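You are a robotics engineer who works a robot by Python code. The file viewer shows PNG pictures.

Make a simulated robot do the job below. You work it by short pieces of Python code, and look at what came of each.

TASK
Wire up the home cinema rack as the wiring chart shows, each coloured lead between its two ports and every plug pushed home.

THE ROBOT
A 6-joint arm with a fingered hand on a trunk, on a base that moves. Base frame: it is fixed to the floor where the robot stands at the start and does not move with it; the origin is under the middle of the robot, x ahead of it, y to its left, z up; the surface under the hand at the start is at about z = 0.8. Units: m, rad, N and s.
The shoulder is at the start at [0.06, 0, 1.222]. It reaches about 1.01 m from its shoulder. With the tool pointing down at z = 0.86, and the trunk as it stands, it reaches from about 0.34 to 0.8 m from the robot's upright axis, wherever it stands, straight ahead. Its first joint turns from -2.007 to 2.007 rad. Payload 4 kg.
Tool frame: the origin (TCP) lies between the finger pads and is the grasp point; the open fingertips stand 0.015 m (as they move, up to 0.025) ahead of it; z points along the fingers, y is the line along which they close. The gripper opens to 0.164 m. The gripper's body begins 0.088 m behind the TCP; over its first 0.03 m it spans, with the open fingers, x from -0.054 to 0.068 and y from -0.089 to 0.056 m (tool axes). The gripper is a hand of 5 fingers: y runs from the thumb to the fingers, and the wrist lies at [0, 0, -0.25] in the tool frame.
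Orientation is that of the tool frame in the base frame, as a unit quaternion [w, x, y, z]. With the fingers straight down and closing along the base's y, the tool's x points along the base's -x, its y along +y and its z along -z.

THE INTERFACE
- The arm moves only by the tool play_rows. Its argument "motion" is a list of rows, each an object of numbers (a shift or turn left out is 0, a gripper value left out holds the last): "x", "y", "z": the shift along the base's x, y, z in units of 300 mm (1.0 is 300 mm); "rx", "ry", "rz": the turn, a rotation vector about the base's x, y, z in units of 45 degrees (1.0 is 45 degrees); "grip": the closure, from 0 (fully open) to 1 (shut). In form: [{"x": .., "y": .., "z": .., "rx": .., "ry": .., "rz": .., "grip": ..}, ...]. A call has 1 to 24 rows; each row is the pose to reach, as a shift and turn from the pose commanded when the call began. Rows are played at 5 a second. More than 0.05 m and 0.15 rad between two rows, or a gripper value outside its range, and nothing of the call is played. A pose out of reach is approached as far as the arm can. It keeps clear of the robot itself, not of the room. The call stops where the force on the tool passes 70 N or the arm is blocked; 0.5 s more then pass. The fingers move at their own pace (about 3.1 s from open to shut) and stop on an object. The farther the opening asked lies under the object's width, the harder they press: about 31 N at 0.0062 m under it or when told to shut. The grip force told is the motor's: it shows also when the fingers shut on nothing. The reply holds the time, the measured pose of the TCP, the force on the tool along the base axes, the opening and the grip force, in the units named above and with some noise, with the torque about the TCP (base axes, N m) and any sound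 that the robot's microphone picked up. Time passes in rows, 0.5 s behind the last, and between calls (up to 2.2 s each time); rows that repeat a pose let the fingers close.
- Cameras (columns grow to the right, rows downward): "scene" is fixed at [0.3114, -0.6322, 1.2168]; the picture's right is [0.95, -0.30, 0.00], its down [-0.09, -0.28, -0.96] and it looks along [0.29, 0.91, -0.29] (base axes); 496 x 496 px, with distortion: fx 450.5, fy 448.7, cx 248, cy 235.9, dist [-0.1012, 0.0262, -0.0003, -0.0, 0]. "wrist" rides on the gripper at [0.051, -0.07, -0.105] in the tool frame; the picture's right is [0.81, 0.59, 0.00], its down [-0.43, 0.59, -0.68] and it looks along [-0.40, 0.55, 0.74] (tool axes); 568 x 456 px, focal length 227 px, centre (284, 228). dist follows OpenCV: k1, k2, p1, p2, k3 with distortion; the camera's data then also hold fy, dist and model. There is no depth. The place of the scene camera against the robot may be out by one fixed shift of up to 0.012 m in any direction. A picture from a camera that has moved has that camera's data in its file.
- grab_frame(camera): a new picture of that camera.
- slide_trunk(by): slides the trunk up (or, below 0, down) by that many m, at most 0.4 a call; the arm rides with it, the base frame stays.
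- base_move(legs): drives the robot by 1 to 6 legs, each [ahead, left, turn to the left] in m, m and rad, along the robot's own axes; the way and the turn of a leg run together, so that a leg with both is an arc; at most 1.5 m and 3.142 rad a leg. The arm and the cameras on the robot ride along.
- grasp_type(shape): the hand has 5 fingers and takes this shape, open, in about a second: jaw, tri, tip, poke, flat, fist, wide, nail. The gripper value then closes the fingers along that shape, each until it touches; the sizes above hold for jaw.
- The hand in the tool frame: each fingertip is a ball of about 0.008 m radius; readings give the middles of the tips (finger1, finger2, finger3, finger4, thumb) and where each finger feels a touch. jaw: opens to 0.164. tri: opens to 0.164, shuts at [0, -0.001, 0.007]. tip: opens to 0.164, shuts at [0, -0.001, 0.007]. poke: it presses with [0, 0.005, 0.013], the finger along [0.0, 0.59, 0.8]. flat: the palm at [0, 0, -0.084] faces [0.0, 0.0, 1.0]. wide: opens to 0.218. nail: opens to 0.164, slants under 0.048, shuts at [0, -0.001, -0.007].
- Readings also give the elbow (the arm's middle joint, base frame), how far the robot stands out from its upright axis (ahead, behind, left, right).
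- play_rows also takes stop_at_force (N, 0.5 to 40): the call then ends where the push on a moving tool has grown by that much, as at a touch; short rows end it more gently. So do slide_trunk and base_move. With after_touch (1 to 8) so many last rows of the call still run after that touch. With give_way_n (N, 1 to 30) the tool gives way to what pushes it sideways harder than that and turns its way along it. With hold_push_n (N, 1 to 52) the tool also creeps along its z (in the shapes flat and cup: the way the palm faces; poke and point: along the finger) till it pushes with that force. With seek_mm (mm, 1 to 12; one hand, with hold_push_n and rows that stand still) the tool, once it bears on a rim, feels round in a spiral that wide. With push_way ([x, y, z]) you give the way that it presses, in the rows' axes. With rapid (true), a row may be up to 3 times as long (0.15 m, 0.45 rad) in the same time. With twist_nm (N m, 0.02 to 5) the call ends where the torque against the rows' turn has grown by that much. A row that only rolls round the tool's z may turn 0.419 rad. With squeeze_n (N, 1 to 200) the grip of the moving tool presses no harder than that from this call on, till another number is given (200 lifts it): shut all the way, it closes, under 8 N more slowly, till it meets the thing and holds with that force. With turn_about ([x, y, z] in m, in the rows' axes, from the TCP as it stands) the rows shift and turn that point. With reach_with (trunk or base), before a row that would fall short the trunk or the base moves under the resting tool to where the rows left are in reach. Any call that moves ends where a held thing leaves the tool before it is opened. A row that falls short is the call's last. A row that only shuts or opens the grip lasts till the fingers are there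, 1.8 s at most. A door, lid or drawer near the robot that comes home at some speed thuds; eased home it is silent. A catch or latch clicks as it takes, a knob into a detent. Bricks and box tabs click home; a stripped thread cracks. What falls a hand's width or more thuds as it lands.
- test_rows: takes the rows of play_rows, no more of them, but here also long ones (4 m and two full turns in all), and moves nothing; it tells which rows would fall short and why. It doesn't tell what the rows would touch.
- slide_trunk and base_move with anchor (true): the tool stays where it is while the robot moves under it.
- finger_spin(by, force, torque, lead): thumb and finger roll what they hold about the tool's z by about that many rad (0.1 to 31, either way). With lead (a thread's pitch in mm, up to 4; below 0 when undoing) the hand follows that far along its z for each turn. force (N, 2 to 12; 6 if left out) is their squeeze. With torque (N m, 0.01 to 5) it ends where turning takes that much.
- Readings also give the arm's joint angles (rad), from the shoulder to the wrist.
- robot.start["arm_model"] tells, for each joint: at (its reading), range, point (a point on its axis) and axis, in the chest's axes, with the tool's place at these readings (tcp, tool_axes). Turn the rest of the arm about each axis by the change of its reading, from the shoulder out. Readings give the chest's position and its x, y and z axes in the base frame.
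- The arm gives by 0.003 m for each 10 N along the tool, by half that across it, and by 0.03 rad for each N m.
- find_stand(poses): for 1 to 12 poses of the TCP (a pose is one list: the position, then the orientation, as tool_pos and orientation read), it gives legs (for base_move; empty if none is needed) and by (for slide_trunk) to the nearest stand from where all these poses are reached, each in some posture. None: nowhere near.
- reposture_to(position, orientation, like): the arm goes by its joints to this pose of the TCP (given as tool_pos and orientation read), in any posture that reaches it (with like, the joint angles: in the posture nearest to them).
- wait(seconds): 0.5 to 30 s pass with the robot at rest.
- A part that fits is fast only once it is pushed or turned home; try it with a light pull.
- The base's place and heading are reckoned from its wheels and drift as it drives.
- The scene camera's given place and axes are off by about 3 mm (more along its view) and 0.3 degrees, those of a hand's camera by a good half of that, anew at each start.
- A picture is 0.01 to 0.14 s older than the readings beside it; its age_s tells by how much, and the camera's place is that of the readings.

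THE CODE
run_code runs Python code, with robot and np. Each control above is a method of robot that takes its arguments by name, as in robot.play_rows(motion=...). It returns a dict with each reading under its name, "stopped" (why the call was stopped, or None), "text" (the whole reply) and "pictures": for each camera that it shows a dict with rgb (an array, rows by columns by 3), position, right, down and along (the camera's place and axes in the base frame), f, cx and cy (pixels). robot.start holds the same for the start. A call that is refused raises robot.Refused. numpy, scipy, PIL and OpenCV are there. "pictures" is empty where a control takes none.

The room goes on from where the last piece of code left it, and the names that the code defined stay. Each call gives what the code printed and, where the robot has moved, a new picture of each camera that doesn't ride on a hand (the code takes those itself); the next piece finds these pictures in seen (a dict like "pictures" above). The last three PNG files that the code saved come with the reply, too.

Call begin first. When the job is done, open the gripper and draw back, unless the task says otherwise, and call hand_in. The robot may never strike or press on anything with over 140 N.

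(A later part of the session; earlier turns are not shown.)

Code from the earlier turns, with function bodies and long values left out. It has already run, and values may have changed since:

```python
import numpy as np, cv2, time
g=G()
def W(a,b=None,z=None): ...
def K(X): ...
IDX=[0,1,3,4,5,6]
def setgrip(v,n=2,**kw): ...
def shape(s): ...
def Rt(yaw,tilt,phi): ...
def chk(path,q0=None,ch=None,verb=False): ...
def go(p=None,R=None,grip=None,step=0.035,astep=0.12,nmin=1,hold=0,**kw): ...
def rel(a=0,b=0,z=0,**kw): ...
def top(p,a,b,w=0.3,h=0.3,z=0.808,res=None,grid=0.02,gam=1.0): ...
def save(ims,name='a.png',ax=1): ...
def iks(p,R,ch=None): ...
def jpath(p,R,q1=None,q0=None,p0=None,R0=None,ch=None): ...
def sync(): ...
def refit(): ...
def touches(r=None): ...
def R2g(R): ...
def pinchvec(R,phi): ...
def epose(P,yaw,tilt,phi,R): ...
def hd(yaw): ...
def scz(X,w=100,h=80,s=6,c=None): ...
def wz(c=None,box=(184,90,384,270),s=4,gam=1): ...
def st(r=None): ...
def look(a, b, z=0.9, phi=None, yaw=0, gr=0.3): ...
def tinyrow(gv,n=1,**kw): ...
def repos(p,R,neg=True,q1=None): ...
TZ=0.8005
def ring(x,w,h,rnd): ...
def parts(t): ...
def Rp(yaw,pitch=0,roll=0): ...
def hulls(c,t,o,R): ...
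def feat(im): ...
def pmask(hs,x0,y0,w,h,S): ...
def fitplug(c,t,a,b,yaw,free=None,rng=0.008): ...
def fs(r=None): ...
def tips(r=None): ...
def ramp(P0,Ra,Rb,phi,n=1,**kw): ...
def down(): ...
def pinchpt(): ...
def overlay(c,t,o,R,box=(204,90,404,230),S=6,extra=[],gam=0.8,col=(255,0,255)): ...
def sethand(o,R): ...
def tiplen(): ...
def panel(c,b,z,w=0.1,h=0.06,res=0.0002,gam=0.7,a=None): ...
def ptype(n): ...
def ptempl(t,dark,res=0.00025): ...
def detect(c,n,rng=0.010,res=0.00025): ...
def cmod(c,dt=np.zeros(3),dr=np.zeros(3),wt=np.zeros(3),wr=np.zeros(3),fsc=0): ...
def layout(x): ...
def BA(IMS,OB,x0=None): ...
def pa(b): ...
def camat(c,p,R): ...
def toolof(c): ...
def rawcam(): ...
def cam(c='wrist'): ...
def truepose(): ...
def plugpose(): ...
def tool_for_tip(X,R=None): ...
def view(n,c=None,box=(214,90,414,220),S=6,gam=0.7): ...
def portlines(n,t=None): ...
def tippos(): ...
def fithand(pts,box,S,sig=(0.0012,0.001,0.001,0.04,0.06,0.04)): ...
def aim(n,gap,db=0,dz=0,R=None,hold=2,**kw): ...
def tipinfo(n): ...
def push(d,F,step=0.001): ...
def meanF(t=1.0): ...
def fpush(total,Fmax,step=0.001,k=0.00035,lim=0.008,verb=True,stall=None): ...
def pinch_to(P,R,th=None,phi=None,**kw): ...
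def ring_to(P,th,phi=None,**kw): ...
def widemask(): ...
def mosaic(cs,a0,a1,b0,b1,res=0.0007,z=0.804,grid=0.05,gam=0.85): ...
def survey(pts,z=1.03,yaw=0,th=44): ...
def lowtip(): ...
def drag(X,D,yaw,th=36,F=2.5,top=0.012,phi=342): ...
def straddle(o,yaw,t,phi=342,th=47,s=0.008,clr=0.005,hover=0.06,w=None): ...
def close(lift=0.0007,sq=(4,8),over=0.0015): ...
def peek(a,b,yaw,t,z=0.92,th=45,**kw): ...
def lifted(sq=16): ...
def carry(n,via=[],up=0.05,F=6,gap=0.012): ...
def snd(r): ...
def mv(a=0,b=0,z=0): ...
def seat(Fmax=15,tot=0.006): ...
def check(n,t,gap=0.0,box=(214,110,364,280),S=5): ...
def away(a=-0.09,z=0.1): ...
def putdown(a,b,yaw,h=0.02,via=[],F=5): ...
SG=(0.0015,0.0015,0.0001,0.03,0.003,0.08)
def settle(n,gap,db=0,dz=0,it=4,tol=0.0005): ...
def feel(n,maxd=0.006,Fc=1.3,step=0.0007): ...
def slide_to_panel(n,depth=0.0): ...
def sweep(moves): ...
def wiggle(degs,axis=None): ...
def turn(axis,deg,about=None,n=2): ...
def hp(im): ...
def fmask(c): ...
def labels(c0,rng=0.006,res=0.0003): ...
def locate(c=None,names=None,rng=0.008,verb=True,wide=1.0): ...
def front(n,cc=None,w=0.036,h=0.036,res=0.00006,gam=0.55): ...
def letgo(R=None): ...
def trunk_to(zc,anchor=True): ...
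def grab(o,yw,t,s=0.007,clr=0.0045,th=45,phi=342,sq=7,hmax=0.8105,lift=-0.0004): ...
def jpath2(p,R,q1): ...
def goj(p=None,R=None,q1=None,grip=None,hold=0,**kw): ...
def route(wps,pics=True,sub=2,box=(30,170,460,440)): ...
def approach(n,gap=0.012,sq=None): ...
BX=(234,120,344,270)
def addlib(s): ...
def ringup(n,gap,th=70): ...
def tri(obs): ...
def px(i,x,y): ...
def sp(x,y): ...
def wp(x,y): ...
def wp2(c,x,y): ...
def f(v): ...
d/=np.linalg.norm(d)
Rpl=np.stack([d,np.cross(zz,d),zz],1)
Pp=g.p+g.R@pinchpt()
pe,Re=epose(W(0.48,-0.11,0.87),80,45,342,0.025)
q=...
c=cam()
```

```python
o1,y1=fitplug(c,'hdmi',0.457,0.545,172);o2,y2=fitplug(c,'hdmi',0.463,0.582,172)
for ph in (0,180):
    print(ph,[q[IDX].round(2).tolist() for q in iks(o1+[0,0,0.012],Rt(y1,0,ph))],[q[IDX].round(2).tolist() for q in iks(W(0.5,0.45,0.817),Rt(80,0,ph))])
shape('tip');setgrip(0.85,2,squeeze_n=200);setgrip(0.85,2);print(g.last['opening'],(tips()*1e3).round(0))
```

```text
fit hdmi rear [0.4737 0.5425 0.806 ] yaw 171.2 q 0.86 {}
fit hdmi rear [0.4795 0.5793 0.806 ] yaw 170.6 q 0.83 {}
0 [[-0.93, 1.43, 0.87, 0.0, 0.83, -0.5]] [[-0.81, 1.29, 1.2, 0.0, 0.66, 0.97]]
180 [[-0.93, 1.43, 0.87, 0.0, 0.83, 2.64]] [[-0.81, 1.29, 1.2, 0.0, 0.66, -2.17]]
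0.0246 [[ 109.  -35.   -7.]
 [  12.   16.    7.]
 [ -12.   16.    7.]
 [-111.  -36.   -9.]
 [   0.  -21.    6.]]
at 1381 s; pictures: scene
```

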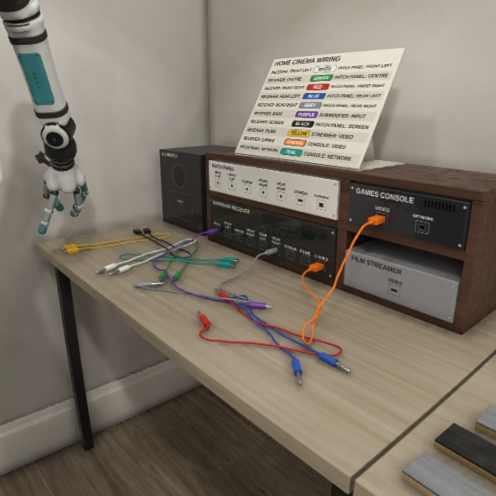

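```python
x1=hd(y1);Rv=Rt(y1,0,0);yv=Rv[:,1];print(K(yv))
m1=o1+0.016*x1;m2=o2+0.016*hd(y2);gapc=((m2-m1)@yv)/2;print(gapc)
Rq=0.027;p=m1+(gapc-0.809*Rq)*yv-0.002*x1;p[2]=TZ+0.013+0.007
q1=iks(p+[0,0,0.05],Rv)[0];goj(p+[0,0,0.06],Rv,q1=q1,grip=R2g(Rq),squeeze_n=200,hold=3);go(p+[0,0,0.03],hold=3);refit();go(p+[0,0,0.015],Rv,hold=3)
c=cam();o1,y1=fitplug(c,'hdmi',*K(m1)[:2],y1);v0=overlay(c,'hdmi',o1,Rp(y1),(184,130,384,330),3);fs()
go(p,step=0.002,stop_at_force=2.0);fs();v1=wz(None,(184,130,384,330),3);st()
save([v0,v1],'a.png')
```

```text
[0.1535 0.9882 0.    ]
0.018702071881714275
fit hdmi rear [0.475  0.5429 0.806 ] yaw 171.7 q 0.77 {}
op 0.0375 gf 0.0 R [115.  27.  28. 117.  27.] z [-7.  7.  7. -9.  6.] ang [ -18.   53.  126. -162.  -90.] F [-0.1  0.3 -0.2] {}
STOP: stopped in row 8: the force on the tool changed by as much as was asked; the commanded pose now lies on the row's line, as far along as the tool got
op 0.0376 gf 0.1 R [115.  26.  25. 117.  27.] z [-7.  6.  6. -9.  6.] ang [ -18.   52.  127. -162.  -90.] F [0.1 0.1 0.2] {}
t 1390.3 abz [0.4579 0.5424 0.823 ] F [0.1 0.1 0.2] open 0.0376 gf 0.1 q [-0.94  1.38  0.97  0.01  0.79 -0.49]
at 1390 s; pictures: scene, a.png
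```

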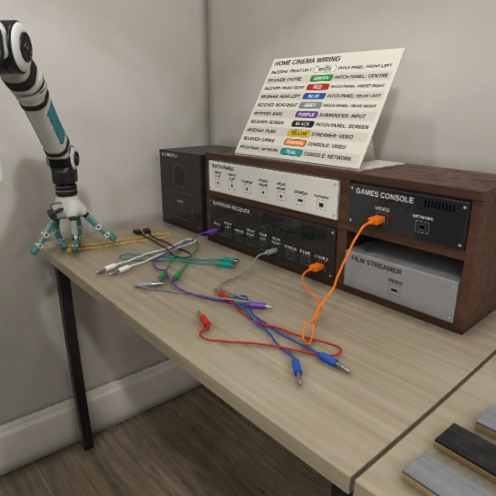

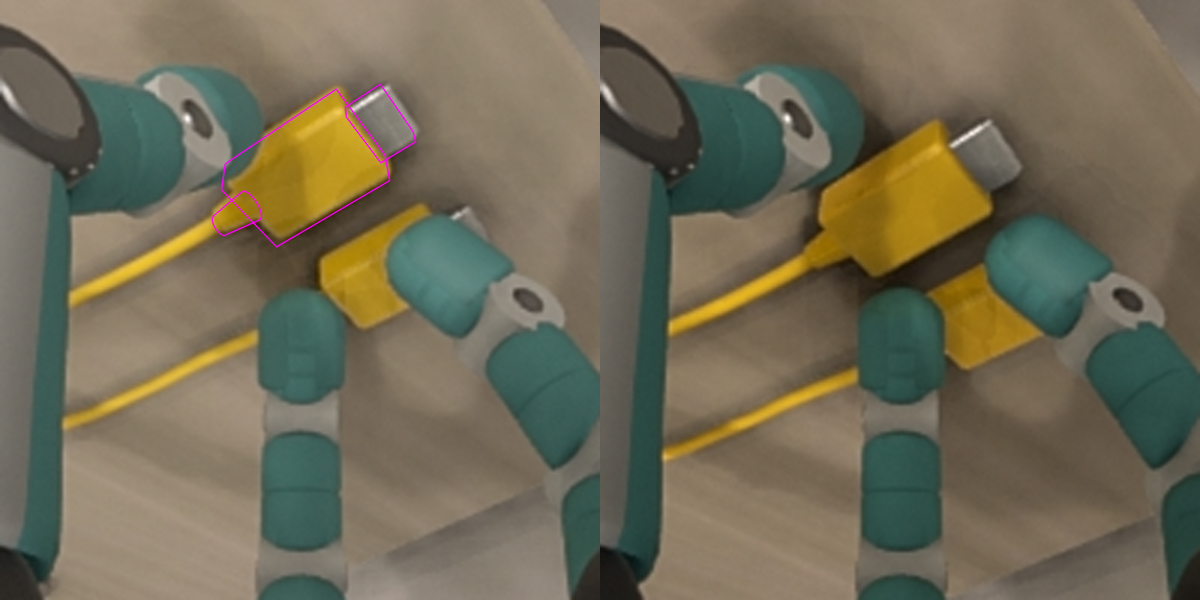

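```python
g.R=Rv;g.p=np.array([p[0],p[1],g.p[2]])
go(g.p+0.004*yv+[0,0,-0.001],step=0.002);go(g.p+0.006*yv+[0,0,-0.002],step=0.002,hold=2);fs()
go(g.p-0.0075*yv,step=0.004,hold=1);pb=g.p.copy();go(np.array([pb[0],pb[1],0.812]),step=0.0015,stop_at_force=1.8);g.R=Rv;g.p=np.array([pb[0],pb[1],g.p[2]]);fs();st()
save([wz(None,(184,130,384,330),3)],'a.png')
```

```text
op 0.0382 gf 0.1 R [115.  27.  27. 117.  27.] z [-7.  7.  8. -9.  6.] ang [ -18.   54.  126. -162.  -90.] F [0.3 0.1 0.4] {}
STOP: stopped in row 6: the force on the tool changed by as much as was asked; the commanded pose now lies on the row's line, as far along as the tool got
op 0.0379 gf 0.1 R [115.  27.  27. 117.  27.] z [-7.  7.  8. -9.  6.] ang [ -18.   54.  126. -162.  -90.] F [0.8 0.3 1. ] {}
t 1395.3 abz [0.4589 0.5445 0.8153] F [0.8 0.3 1. ] open 0.0379 gf 0.1 q [-0.94  1.4   0.94  0.01  0.8  -0.49]
at 1395 s; pictures: scene, a.png
```

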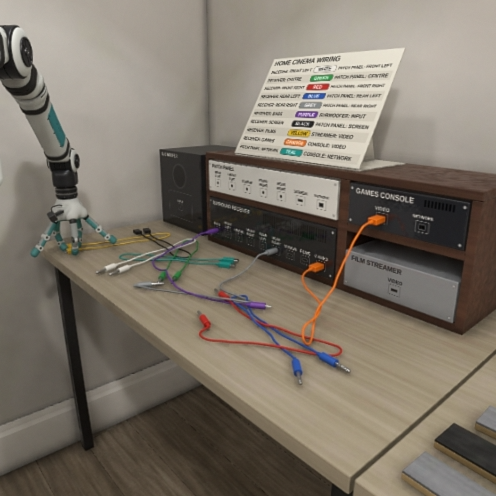

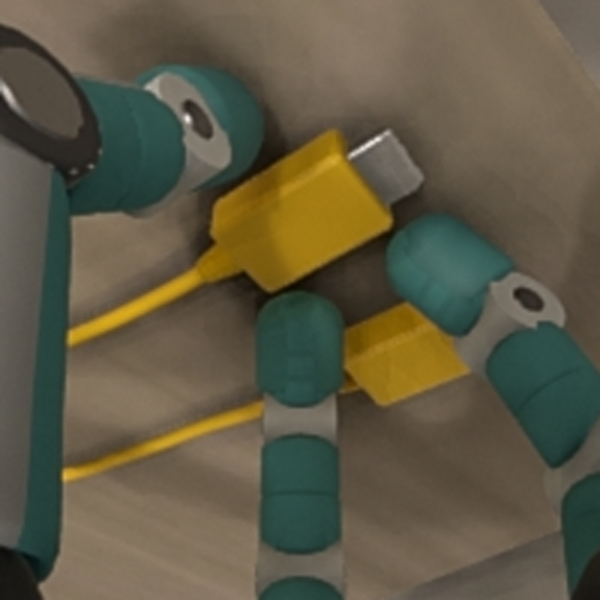

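```python
go(g.p+[0,0,0.0008]-0.002*yv,grip=R2g(0.019),hold=4,squeeze_n=2);setgrip(1.0,2,squeeze_n=4);setgrip(1.0,1,squeeze_n=8);fs();z0=g.p[2]
rel(z=0.015,step=0.005)
go(W(0.475,0.47,z0+0.02),Rt(130,0,0),step=0.02,astep=0.1);go(W(0.49,0.43,z0+0.02),Rt(90,0,0),step=0.02,astep=0.1);go(W(0.525,0.475,z0+0.012),Rt(65,0,0),step=0.02,astep=0.1,hold=2);fs()
go(W(0.525,0.475,z0+0.0005),step=0.004,hold=2);setgrip(R2g(0.026),4,squeeze_n=2);rel(z=0.03,step=0.01);rel(z=0.07,hold=2);c=cam();st()
save([top(c,0.54,0.48,w=0.3,h=0.3,z=0.806)],'a.png')
```

```text
op 0.0224 gf 8.3 R [ 97.  17.  17. 100.  18.] z [4. 6. 6. 3. 6.] ang [ -18.   54.  127. -162.  -91.] F [-0.1 -0.4 -0. ] {1: [9, 8, 6], 2: [-11, 8, 5], 4: [0, -12, 6]}
op 0.0231 gf 7.9 R [94. 16. 17. 93. 18.] z [5. 6. 6. 5. 6.] ang [ -18.   54.  127. -162.  -91.] F [ 0.   0.2 -0.5] {1: [10, 7, 7], 2: [-11, 8, 6], 4: [0, -14, 7]}
t 1410.4 abz [0.5249 0.4746 0.9158] F [-0.2  0.2  0. ] open 0.0365 gf 0.1 q [-0.81  1.14  1.18 -0.    0.82  1.23]
at 1410 s; pictures: scene, a.png
```

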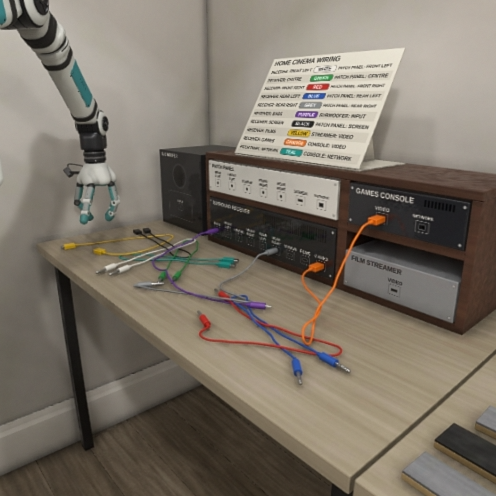

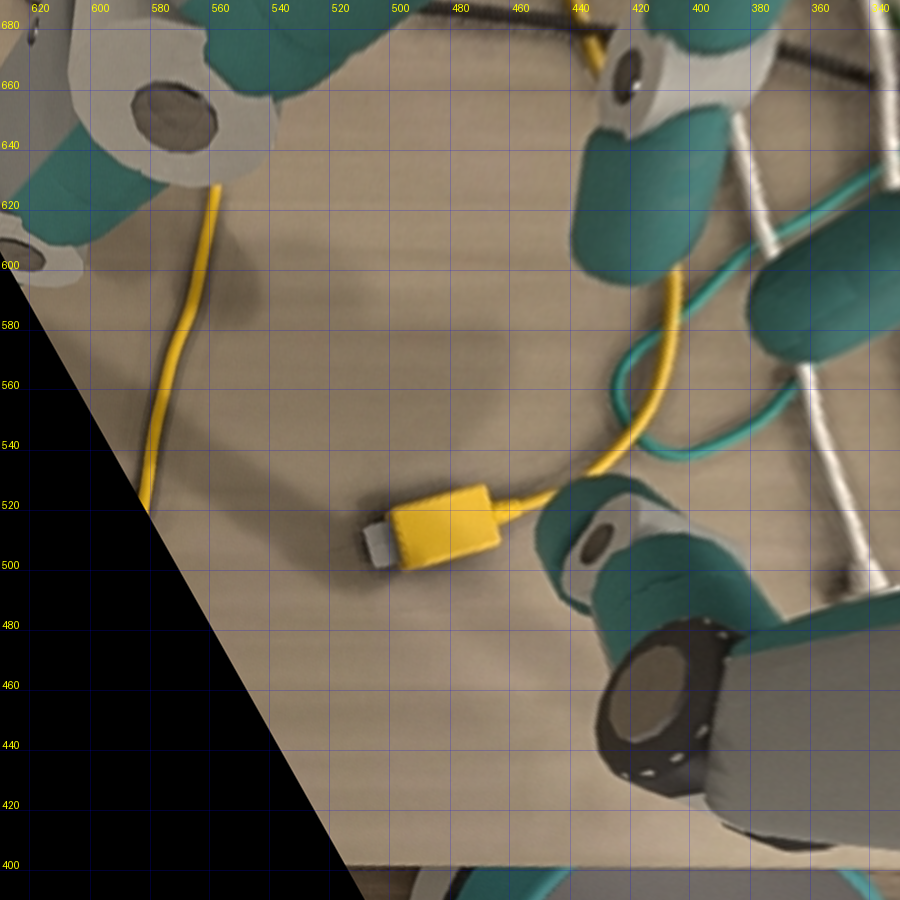

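```python
rel(z=0.08);shape('jaw');setgrip(0.5,1,squeeze_n=200)
repos(W(0.515,0.46,0.99),Rt(105,45,342));st()
o,yw=peek(0.515,0.482,107,'hdmi');v=g.vis
ok=grab(o,yw,'hdmi',sq=16);st();save([v,g.v0,g.v1],'a.png')
```

```text
t 1419.8 abz [0.5147 0.4604 0.9906] F [-0.2  0.1 -0.8] open 0.0827 gf 0.2 q [-0.53  0.95  1.57 -1.93 -0.82  2.75]
fit hdmi rear [0.519  0.4672 0.806 ] yaw 105.1 q 0.83 {}
STOP: stopped in row 13: the force on the tool changed by as much as was asked; the commanded pose now lies on the row's line, as far along as the tool got
pinch height 0.8087
op 0.0605 gf 0.1 R [38. 39. 39. 38. 39.] z [7. 7. 6. 7. 7.] ang [ -18.   53.  127. -162.  -90.] F [0.4 0.4 1. ] {2: [-30, 32, 10], 3: [-44, -9, 11]}
op 0.0451 gf 2.3 R [29. 29. 28. 29. 27.] z [6. 6. 6. 5. 7.] ang [ -17.   54.  125. -160.  -90.] F [-0.1 -0.4  1.3] {2: [-18, 17, 6], 3: [-28, -5, 8]}
op 0.0446 gf 2.5 R [29. 28. 28. 29. 27.] z [6. 6. 6. 5. 7.] ang [ -17.   57.  125. -160.  -90.] F [ 0.2 -0.1  0.6] {2: [-18, 17, 6], 3: [-28, -5, 8]}
op 0.0432 gf 3.8 R [27. 24. 25. 27. 25.] z [4. 5. 6. 5. 4.] ang [ -19.   55.  122. -159.  -91.] F [ 0.1 -0.  -0.2] {2: [-16, 15, 4], 3: [-23, -4, 4]}
op 0.0367 gf 16.3 R [11. 13. 18. 19. 14.] z [-4. -2.  1.  1. -0.] ang [ -19.   51.  102. -140.  -90.] F [ 0.   0.2 -0.1] {1: [5, 7, 3], 2: [-5, 12, 1], 3: [-13, -9, 2]}
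t 1446.2 abz [0.5143 0.4833 0.8591] F [ 0.   0.2 -0.1] open 0.0367 gf 16.3 q [-0.57  1.28  1.33 -1.82 -0.78  2.64]
  touch [None, [0.0049, 0.007, 0.0026], [-0.005, 0.0125, 0.0008], [-0.0128, -0.0089, 0.0023], None]
at 1446 s; pictures: scene, a.png
```

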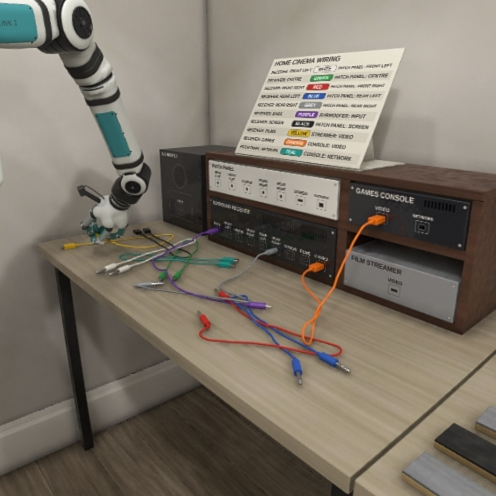

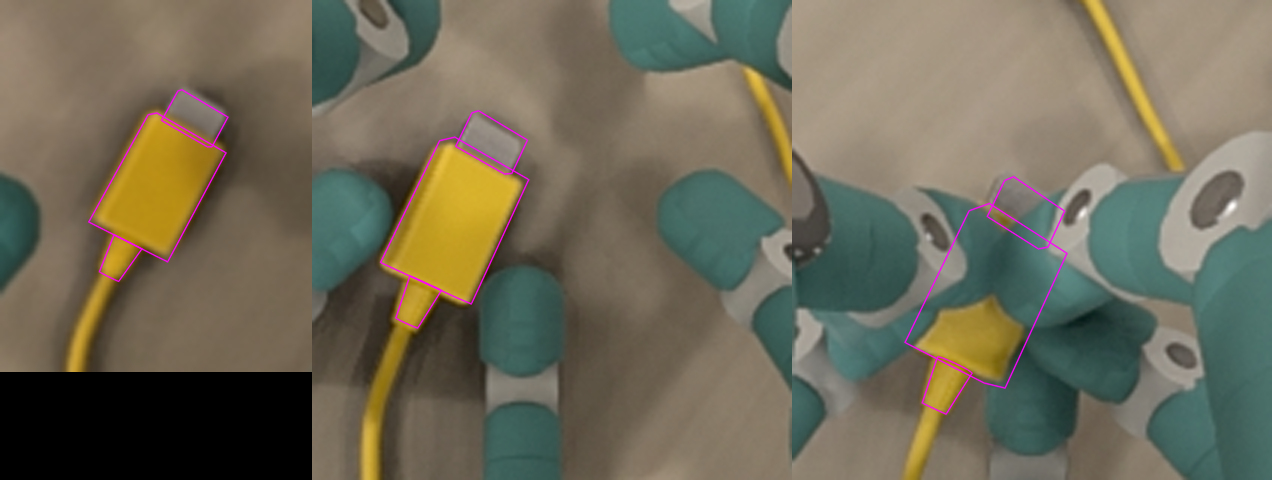

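```python
route([(0.50,0.40,0.95,85),(0.52,0.27,1.0,55),(0.58,0.12,1.0,25),(0.66,0.02,0.95,5)],box=(20,170,400,400));fs()
```

```text
(0.5, 0.4, 0.95) F [-0.3  0.5 -0.3] op 0.0367 [1, 2, 3] 
(0.52, 0.27, 1.0) F [-0.3 -0.3 -0.4] op 0.0367 [1, 2, 3] 
(0.58, 0.12, 1.0) F [-0.5  0.  -0.6] op 0.0366 [1, 2, 3] 
(0.66, 0.02, 0.95) F [ 0.3 -0.   0.7] op 0.0366 [1, 2, 3] 
op 0.0366 gf 16.1 R [11. 12. 18. 19. 14.] z [-4. -1.  1.  1. -0.] ang [ -19.   56.  102. -140.  -90.] F [ 0.3 -0.   0.7] {1: [5, 8, 3], 2: [-5, 12, 1], 3: [-13, -8, 2]}
at 1456 s; pictures: scene, a.png
```

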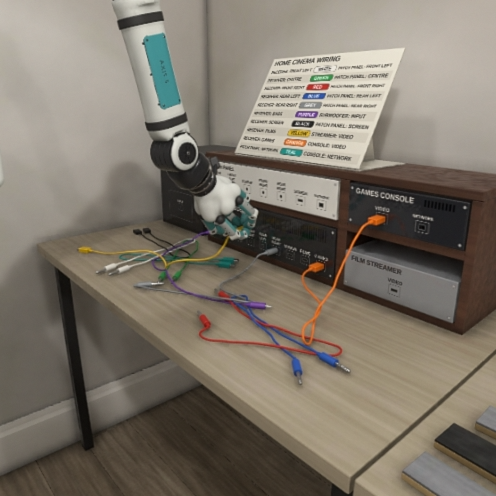

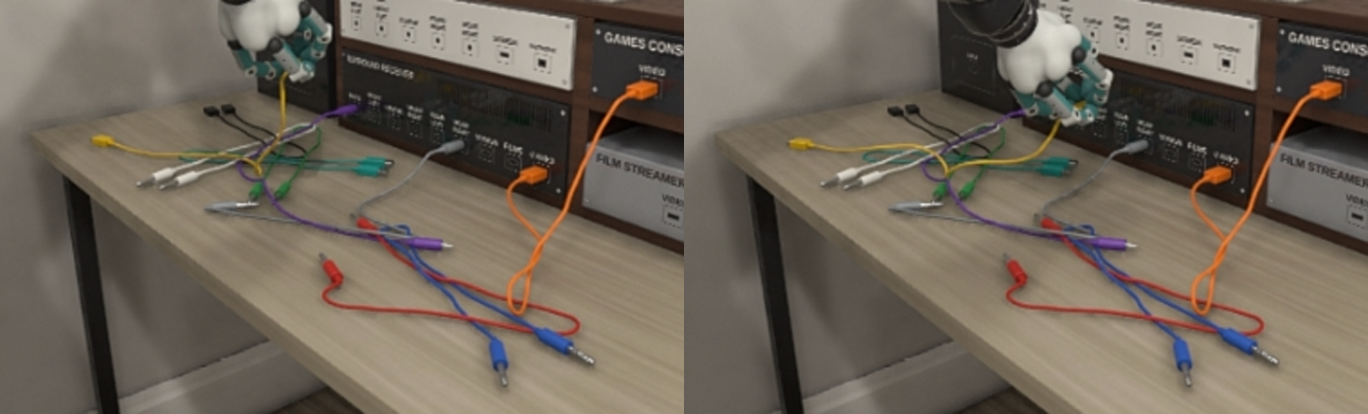

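```python
n='rFILMS';approach(n,0.010);fs()
```

```text
loc ['rSCREEN', 'rFILMS', 'sVID'] off [ 0.4 -0.  -1.4] rot [-4.8  0.2 -2.9] vs reading [-0.2 -0.2 -0.1] res 0.07
loc ['rSCREEN', 'sVID', 'rscreen', 'rfilms'] off [ 0.6 -0.3 -0.6] rot [-4.2  3.8 -6.3] vs reading [-0.4 -0.5 -1.1] res 0.05
tip rel. port mm [-9.8 -0.3  0.7] yaw -0.6 pitch -0.2
t 1460.2 abz [ 0.7827 -0.0306  0.8576] F [-0.   0.  -0.2] open 0.0366 gf 16.1 q [ 0.04  1.21  1.51 -0.08 -0.36  1.93]
  touch [None, [0.0046, 0.0078, 0.0025], [-0.0049, 0.0121, 0.0003], [-0.0127, -0.0081, 0.0013], None]
op 0.0366 gf 16.1 R [11. 12. 18. 19. 14.] z [-4. -1.  1.  1. -0.] ang [ -19.   56.  102. -140.  -90.] F [-0.   0.  -0.2] {1: [5, 8, 2], 2: [-5, 12, 0], 3: [-13, -8, 1]}
at 1460 s; pictures: scene, a.png
```

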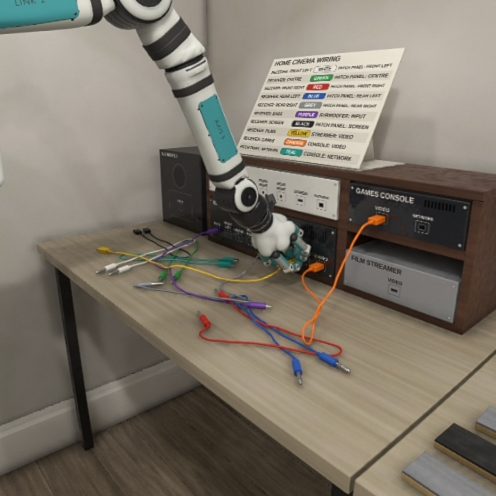

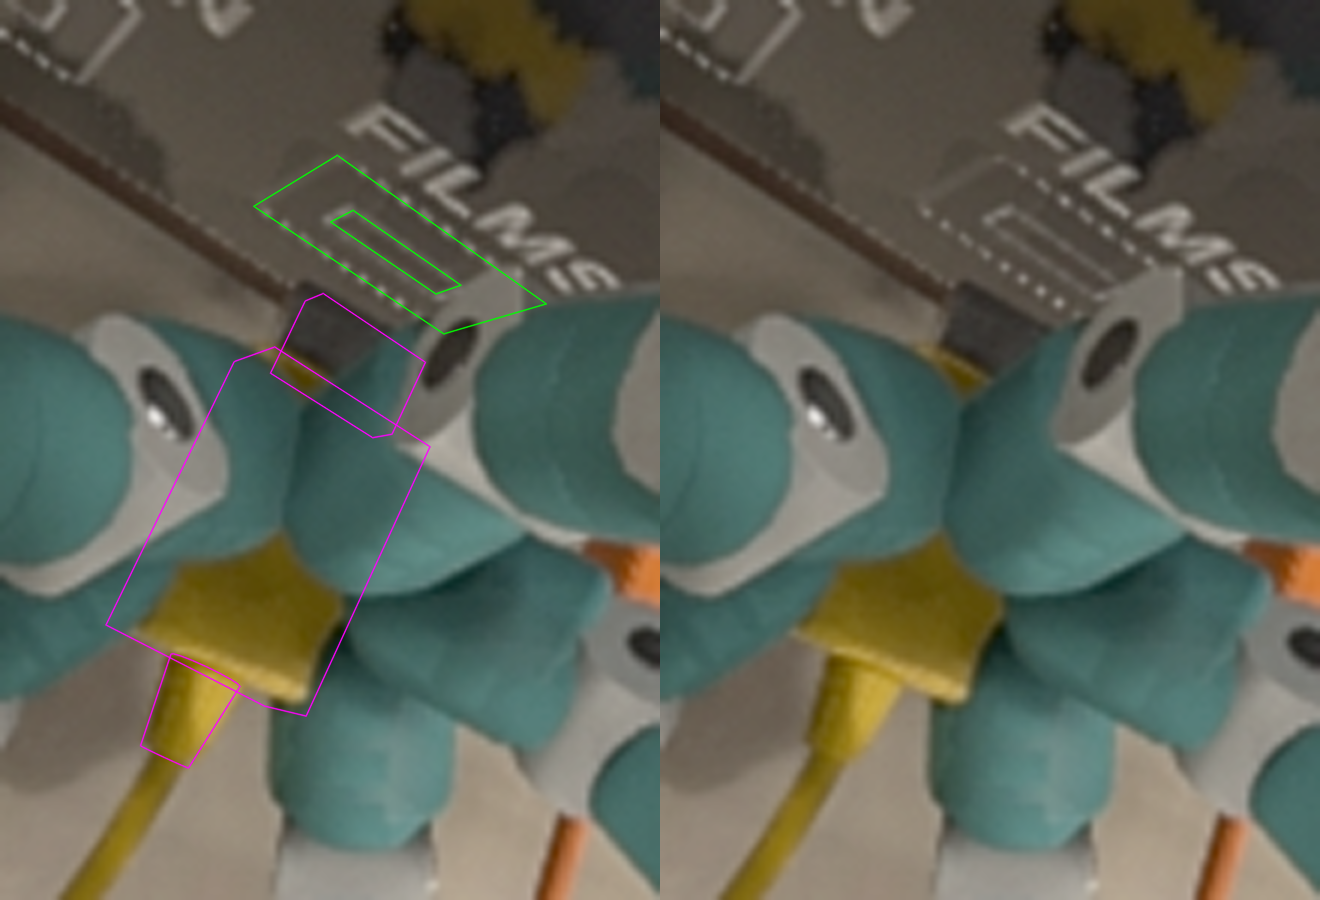

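```python
fithand([((.041,.007,.00225),302,283),((0,-.01025,.0055),309,700),((-.010,0,0),170,757)],BX[:2],6,sig=SG)
settle(n,0.004);c=cam();v0=view(n,c,BX,6)
d,F=feel(n)
save([v0,view(n,g.c,BX,6),front(n)],'a.png');st()
```

```text
shift mm [ 0.4  0.5 -0. ] roll,down,left deg [-0.6  0.   3.6] res [-0.1 -0.5  0.   0.9  0.1 -0.4]
tip rel. port mm [-3.5 -0.1  0.2] yaw -0.6 pitch 0.0
STOP: stopped in row 3: the held thing left the tool; the commanded pose is now the measured one
-1.4:0.1/-0.0/-0.6 -0.7:0.1/0.1/-0.1 0.0:-0.1/-0.2/0.1 0.7:-0.3/0.1/0.1 1.4:0.4/0.4/-0.3 2.1:1.8/0.6/-0.3
loc ['rscreen', 'rfilms'] off [-1.7 -0.6  0.1] rot [-1.8  3.2 -2.9] vs reading [0.7 0.5 0.6] res 0.03
tip rel. port mm [ 0.9 -0.6  0. ] yaw -0.7 pitch 0.0
t 1471.0 abz [ 0.7935 -0.03    0.8569] F [-1.8  0.6 -0.3] open 0.0366 gf 16.0 q [ 0.03  1.23  1.47  0.05 -0.35  1.87]
  touch [None, [0.0045, 0.0079, 0.0017], [-0.0047, 0.0122, 0.0007], [-0.0127, -0.008, 0.0023], None]
at 1471 s; pictures: scene, a.png
```

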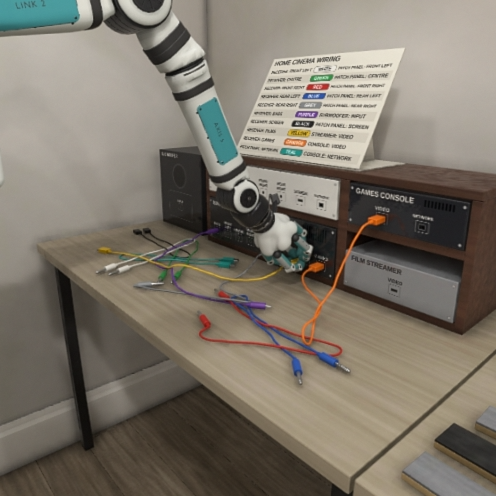

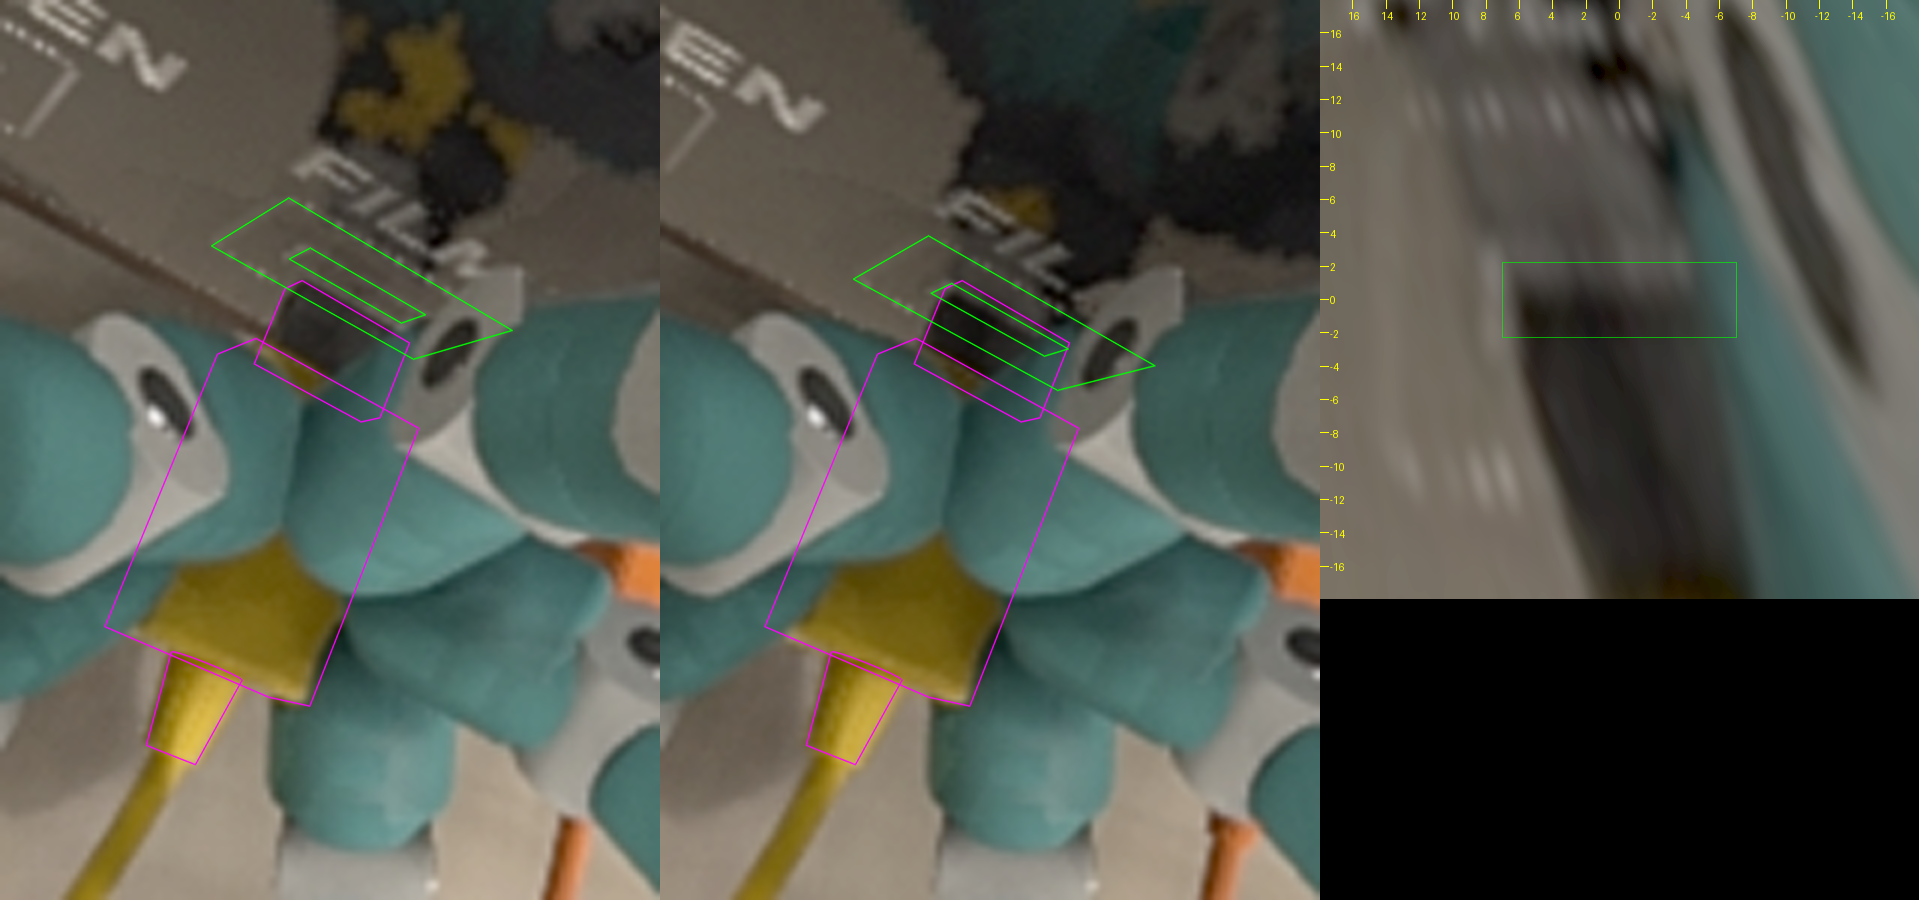

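```python
sweep([(-1.0,0.7,1.3),(1.0,0,0),(0.8,0,0)])
r,F,d=fpush(0.004,6,k=0.0005,lim=0.004,step=0.0008)
c=cam();locate(c);tipinfo(n);save([view(n,c,BX,6),front(n)],'a.png');fs()
```

```text
-1.0,+0.7,+1.3:-0.4/-0.2/-0.8  +1.0,+0.0,+0.0:0.8/-0.3/-0.6  +0.8,+0.0,+0.0:1.9/0.8/-0.9
1:2.6/0.1/-0.3 2:3.5/0.2/-0.6 2:4.0/-0.0/-0.2 3:4.7/-0.2/0.3 4:5.2/-0.2/0.2 lat [ 0.  -0.3]
loc ['rscreen'] off [-3.9 -1.   0.5] rot [-0.8  3.2 -1.3] vs reading [-0.6  0.2 -0.2] res 0.01
tip rel. port mm [ 3.5 -0.3  1.4] yaw -0.6 pitch 0.0
op 0.0366 gf 15.7 R [11. 12. 18. 19. 14.] z [-4. -1.  1.  1. -0.] ang [ -19.   56.  102. -140.  -90.] F [-5.2 -0.2  0.2] {1: [4, 8, 4], 2: [-5, 12, 0], 3: [-14, -8, 2]}
at 1485 s; pictures: scene, a.png
```

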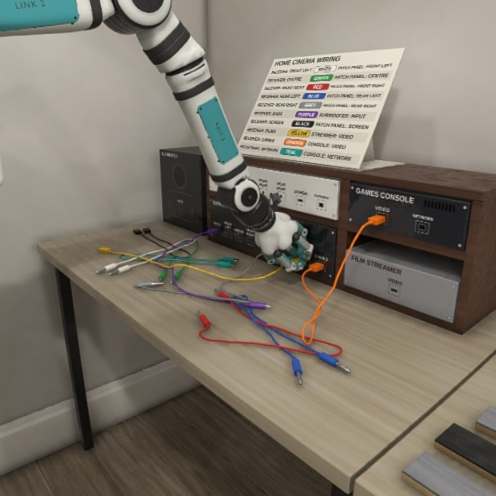

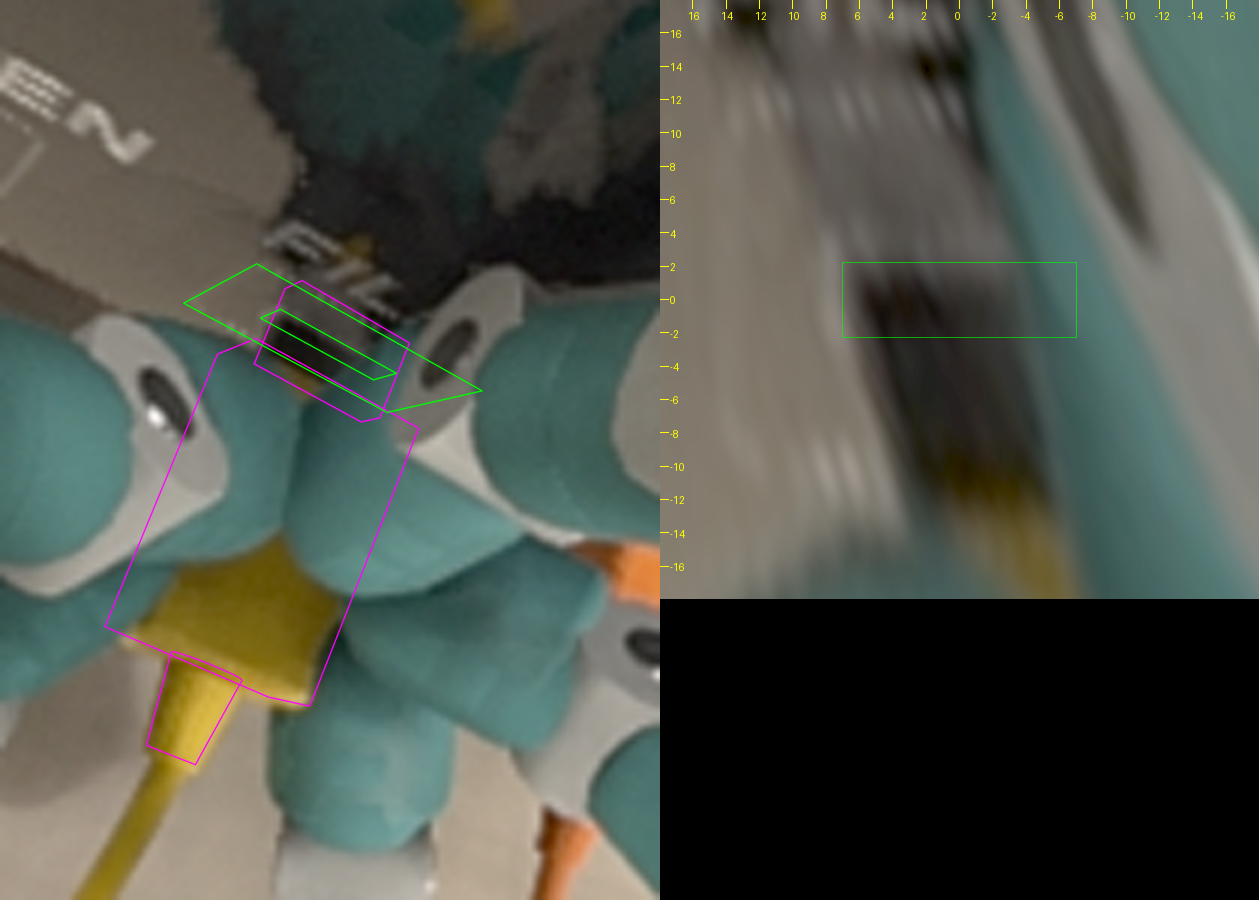

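```python
r,F,d=fpush(0.012,15,k=0.0005,lim=0.003,step=0.0008)
if snd(r): seat(14)
fs();c=cam();locate(c);tipinfo(n);save([view(n,c,BX,6)],'a.png')
```

```text
1:6.6/-0.1/0.5 2:7.6/-0.1/0.6 2:8.3/-0.2/0.8 3:9.4/0.6/0.8 4:9.7/-0.6/0.7 5:10.2/0.1/0.7 6:12.7/0.7/1.6 6:13.3/-0.6/0.3 7:13.0/0.3/1.0 8:14.3/-0.6/1.0 9:15.4/0.2/1.4 lat [-0.3  3. ]
op 0.0369 gf 16.1 R [ 9. 11. 18. 19. 14.] z [-3. -1.  1.  1. -0.] ang [ -22.   62.  108. -140.  -90.] F [-15.4   0.2   1.4] {0: [33, -11, -5], 1: [2, 9, 2], 2: [-6, 12, 1], 3: [-13, -8, 2]}
no ports seen
tip rel. port mm [12.3 -0.5  4.4] yaw -0.6 pitch 0.0
at 1502 s; pictures: scene, a.png
```

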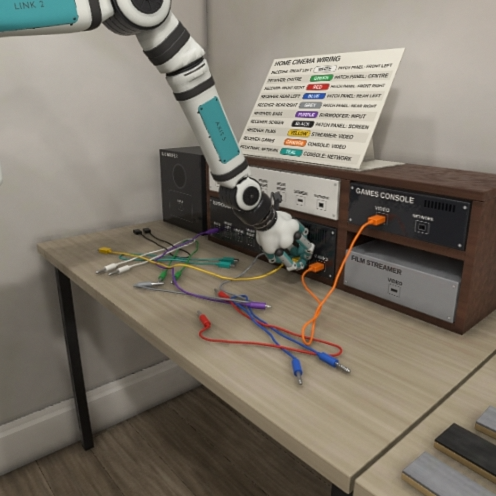

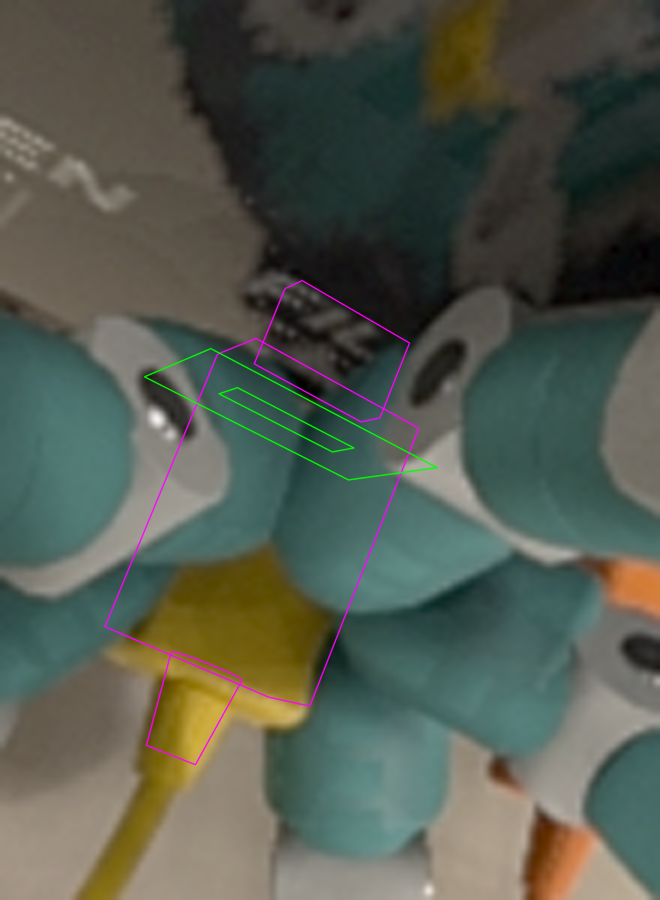

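```python
mv(a=-0.003);letgo();v0=check(n,'hdmi',0.002)
ringup(n,0.003);save([v0,check(n,'hdmi',0.002)],'a.png');st()
```

```text
op 0.0489 gf 0.0 R [35. 31. 33. 32. 32.] z [8. 6. 7. 7. 6.] ang [ -17.   52.  125. -161.  -90.] F [0.2 0.5 0.1] {}
loc ['rSCREEN', 'rscreen', 'rfilms'] off [-1.4 -0.4  0.7] rot [-0.3  2.5 -1.5] vs reading [ 0.7  0.1 -0. ] res 0.06
op 0.0163 gf 0.1 R [16. 16. 16. 16. 15.] z [6. 7. 5. 6. 7.] ang [ -18.   52.  124. -163.  -90.] F [-0.2  0.1  0.1] {}
op 0.0 gf 2.8 R [10. 10.  9.  9.  8.] z [10.  8. 10. 10.  7.] ang [ -23.   58.  135. -166.  -91.] F [-2.6  0.2  0.1] {2: [-2, 4, 10], 3: [-5, -1, 12]}
loc ['rSCREEN', 'sVID', 'rscreen', 'rfilms'] off [-2.8 -1.1  0.3] rot [ 0.5  5.9 -0. ] vs reading [ 0.4 -1.2 -0.9] res 0.12
t 1515.2 abz [ 0.7647 -0.0288  0.849 ] F [-2.6  0.2  0.1] open 0.0 gf 2.8 q [ 0.05  1.4   1.56 -0.05 -1.02  1.9 ]
  touch [None, None, [-0.0015, 0.0044, 0.0103], [-0.0048, -0.0009, 0.0117], None]
at 1515 s; pictures: scene, a.png
```

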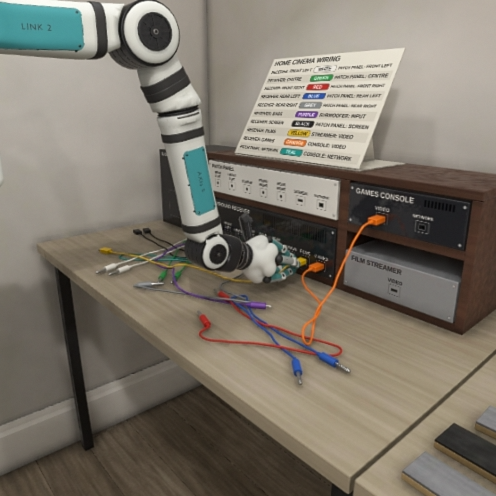

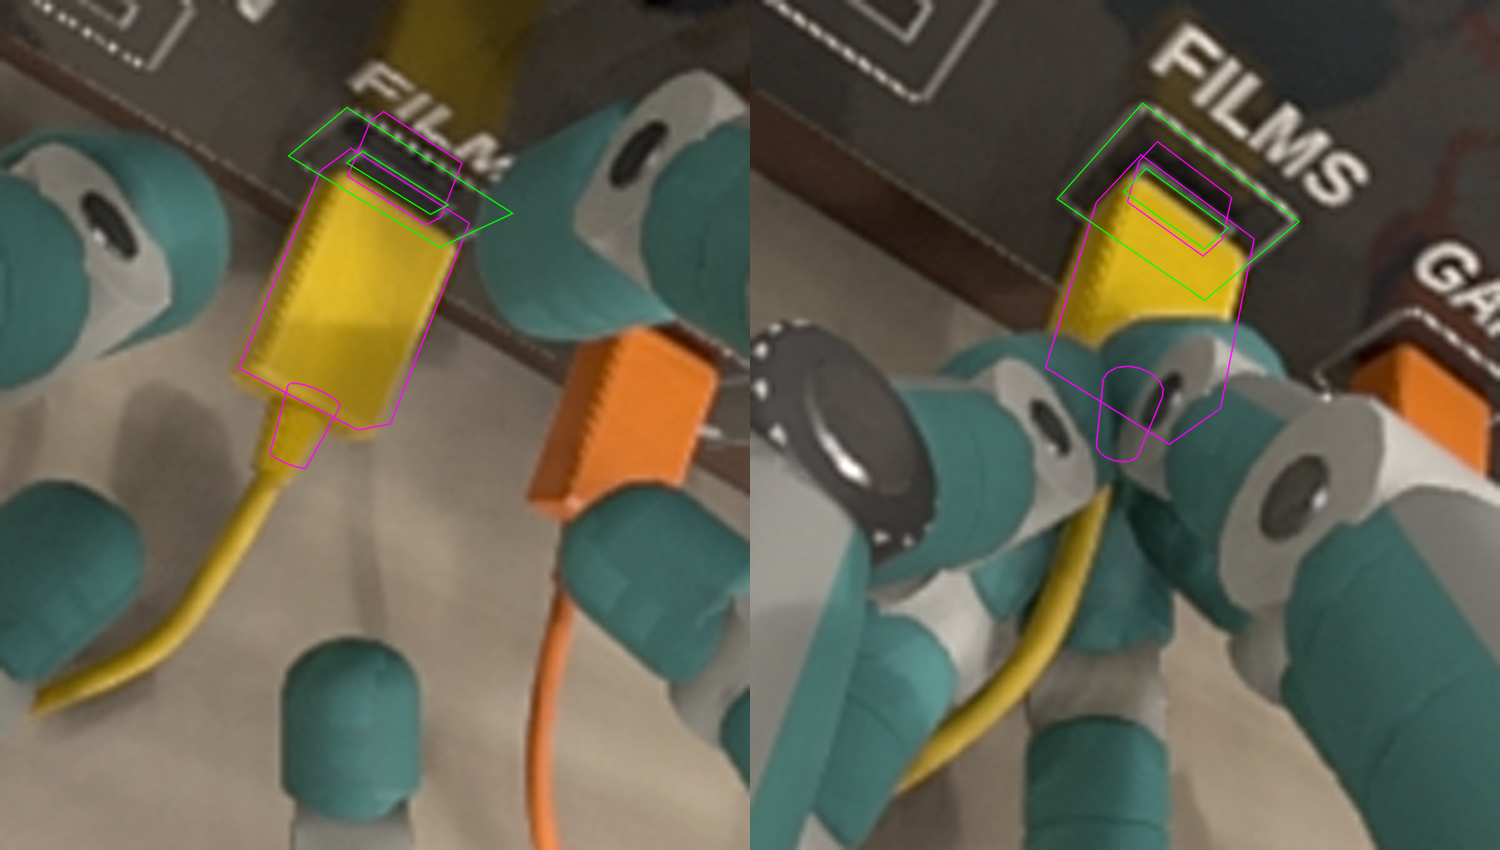

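```python
addlib('''
def home(n,t,Fmax=24):
    r,F,d=fpush(0.016,Fmax,lim=.003,k=.0002)
    ok='snap' in str(snd(r))
    if ok:
        seat(17);fs();save([unring(n,t)],'a.png')
    else: fs();save([check(n,t)],'a.png')
    return ok
''')
if home(n,'hdmi'):
    away();cs=survey([(0.58,0.45),(0.58,0.2)],z=1.02);save(mosaic(cs,0.36,0.84,-0.1,0.7,res=0.0006),'b.png')
```

```text
1:3.3/0.5/0.3 2:5.9/0.3/0.5 3:7.9/0.1/0.2 4:9.4/0.2/0.1 5:10.9/0.6/0.8 6:13.3/0.2/1.1 7:14.4/0.1/1.2 8:14.2/0.0/0.9 9:17.1/-0.2/1.1 10:14.5/0.5/0.7snap lat [0.2 1.1]
1:13.2/0.9/0.7 2:14.7/-0.3/1.9 3:16.7/0.2/2.0 4:18.2/0.6/2.2 lat [0.2 0.9]
op 0.0 gf 3.3 R [10. 10.  9.  9.  7.] z [ 9.  7. 11.  9.  7.] ang [ -14.   65.  129. -170.  -93.] F [-18.2   0.6   2.2] {0: [7, -3, 13], 1: [2, 4, 9], 2: [-2, 4, 11], 3: [-4, 0, 10]}
loc ['rSCREEN', 'rscreen', 'rfilms'] off [-2.2 -0.7  0.6] rot [-0.2  4.5 -1.2] vs reading [ 0.5 -0.6  0.5] res 0.03
t 1545.1 abz [ 0.6666 -0.0282  0.9829] F [ 0.4 -0.8 -0.4] open 0.0389 gf 0.0 q [ 0.05  0.75  2.08 -0.09 -0.48  1.92]
at 1553 s; pictures: scene, a.png, b.png
```

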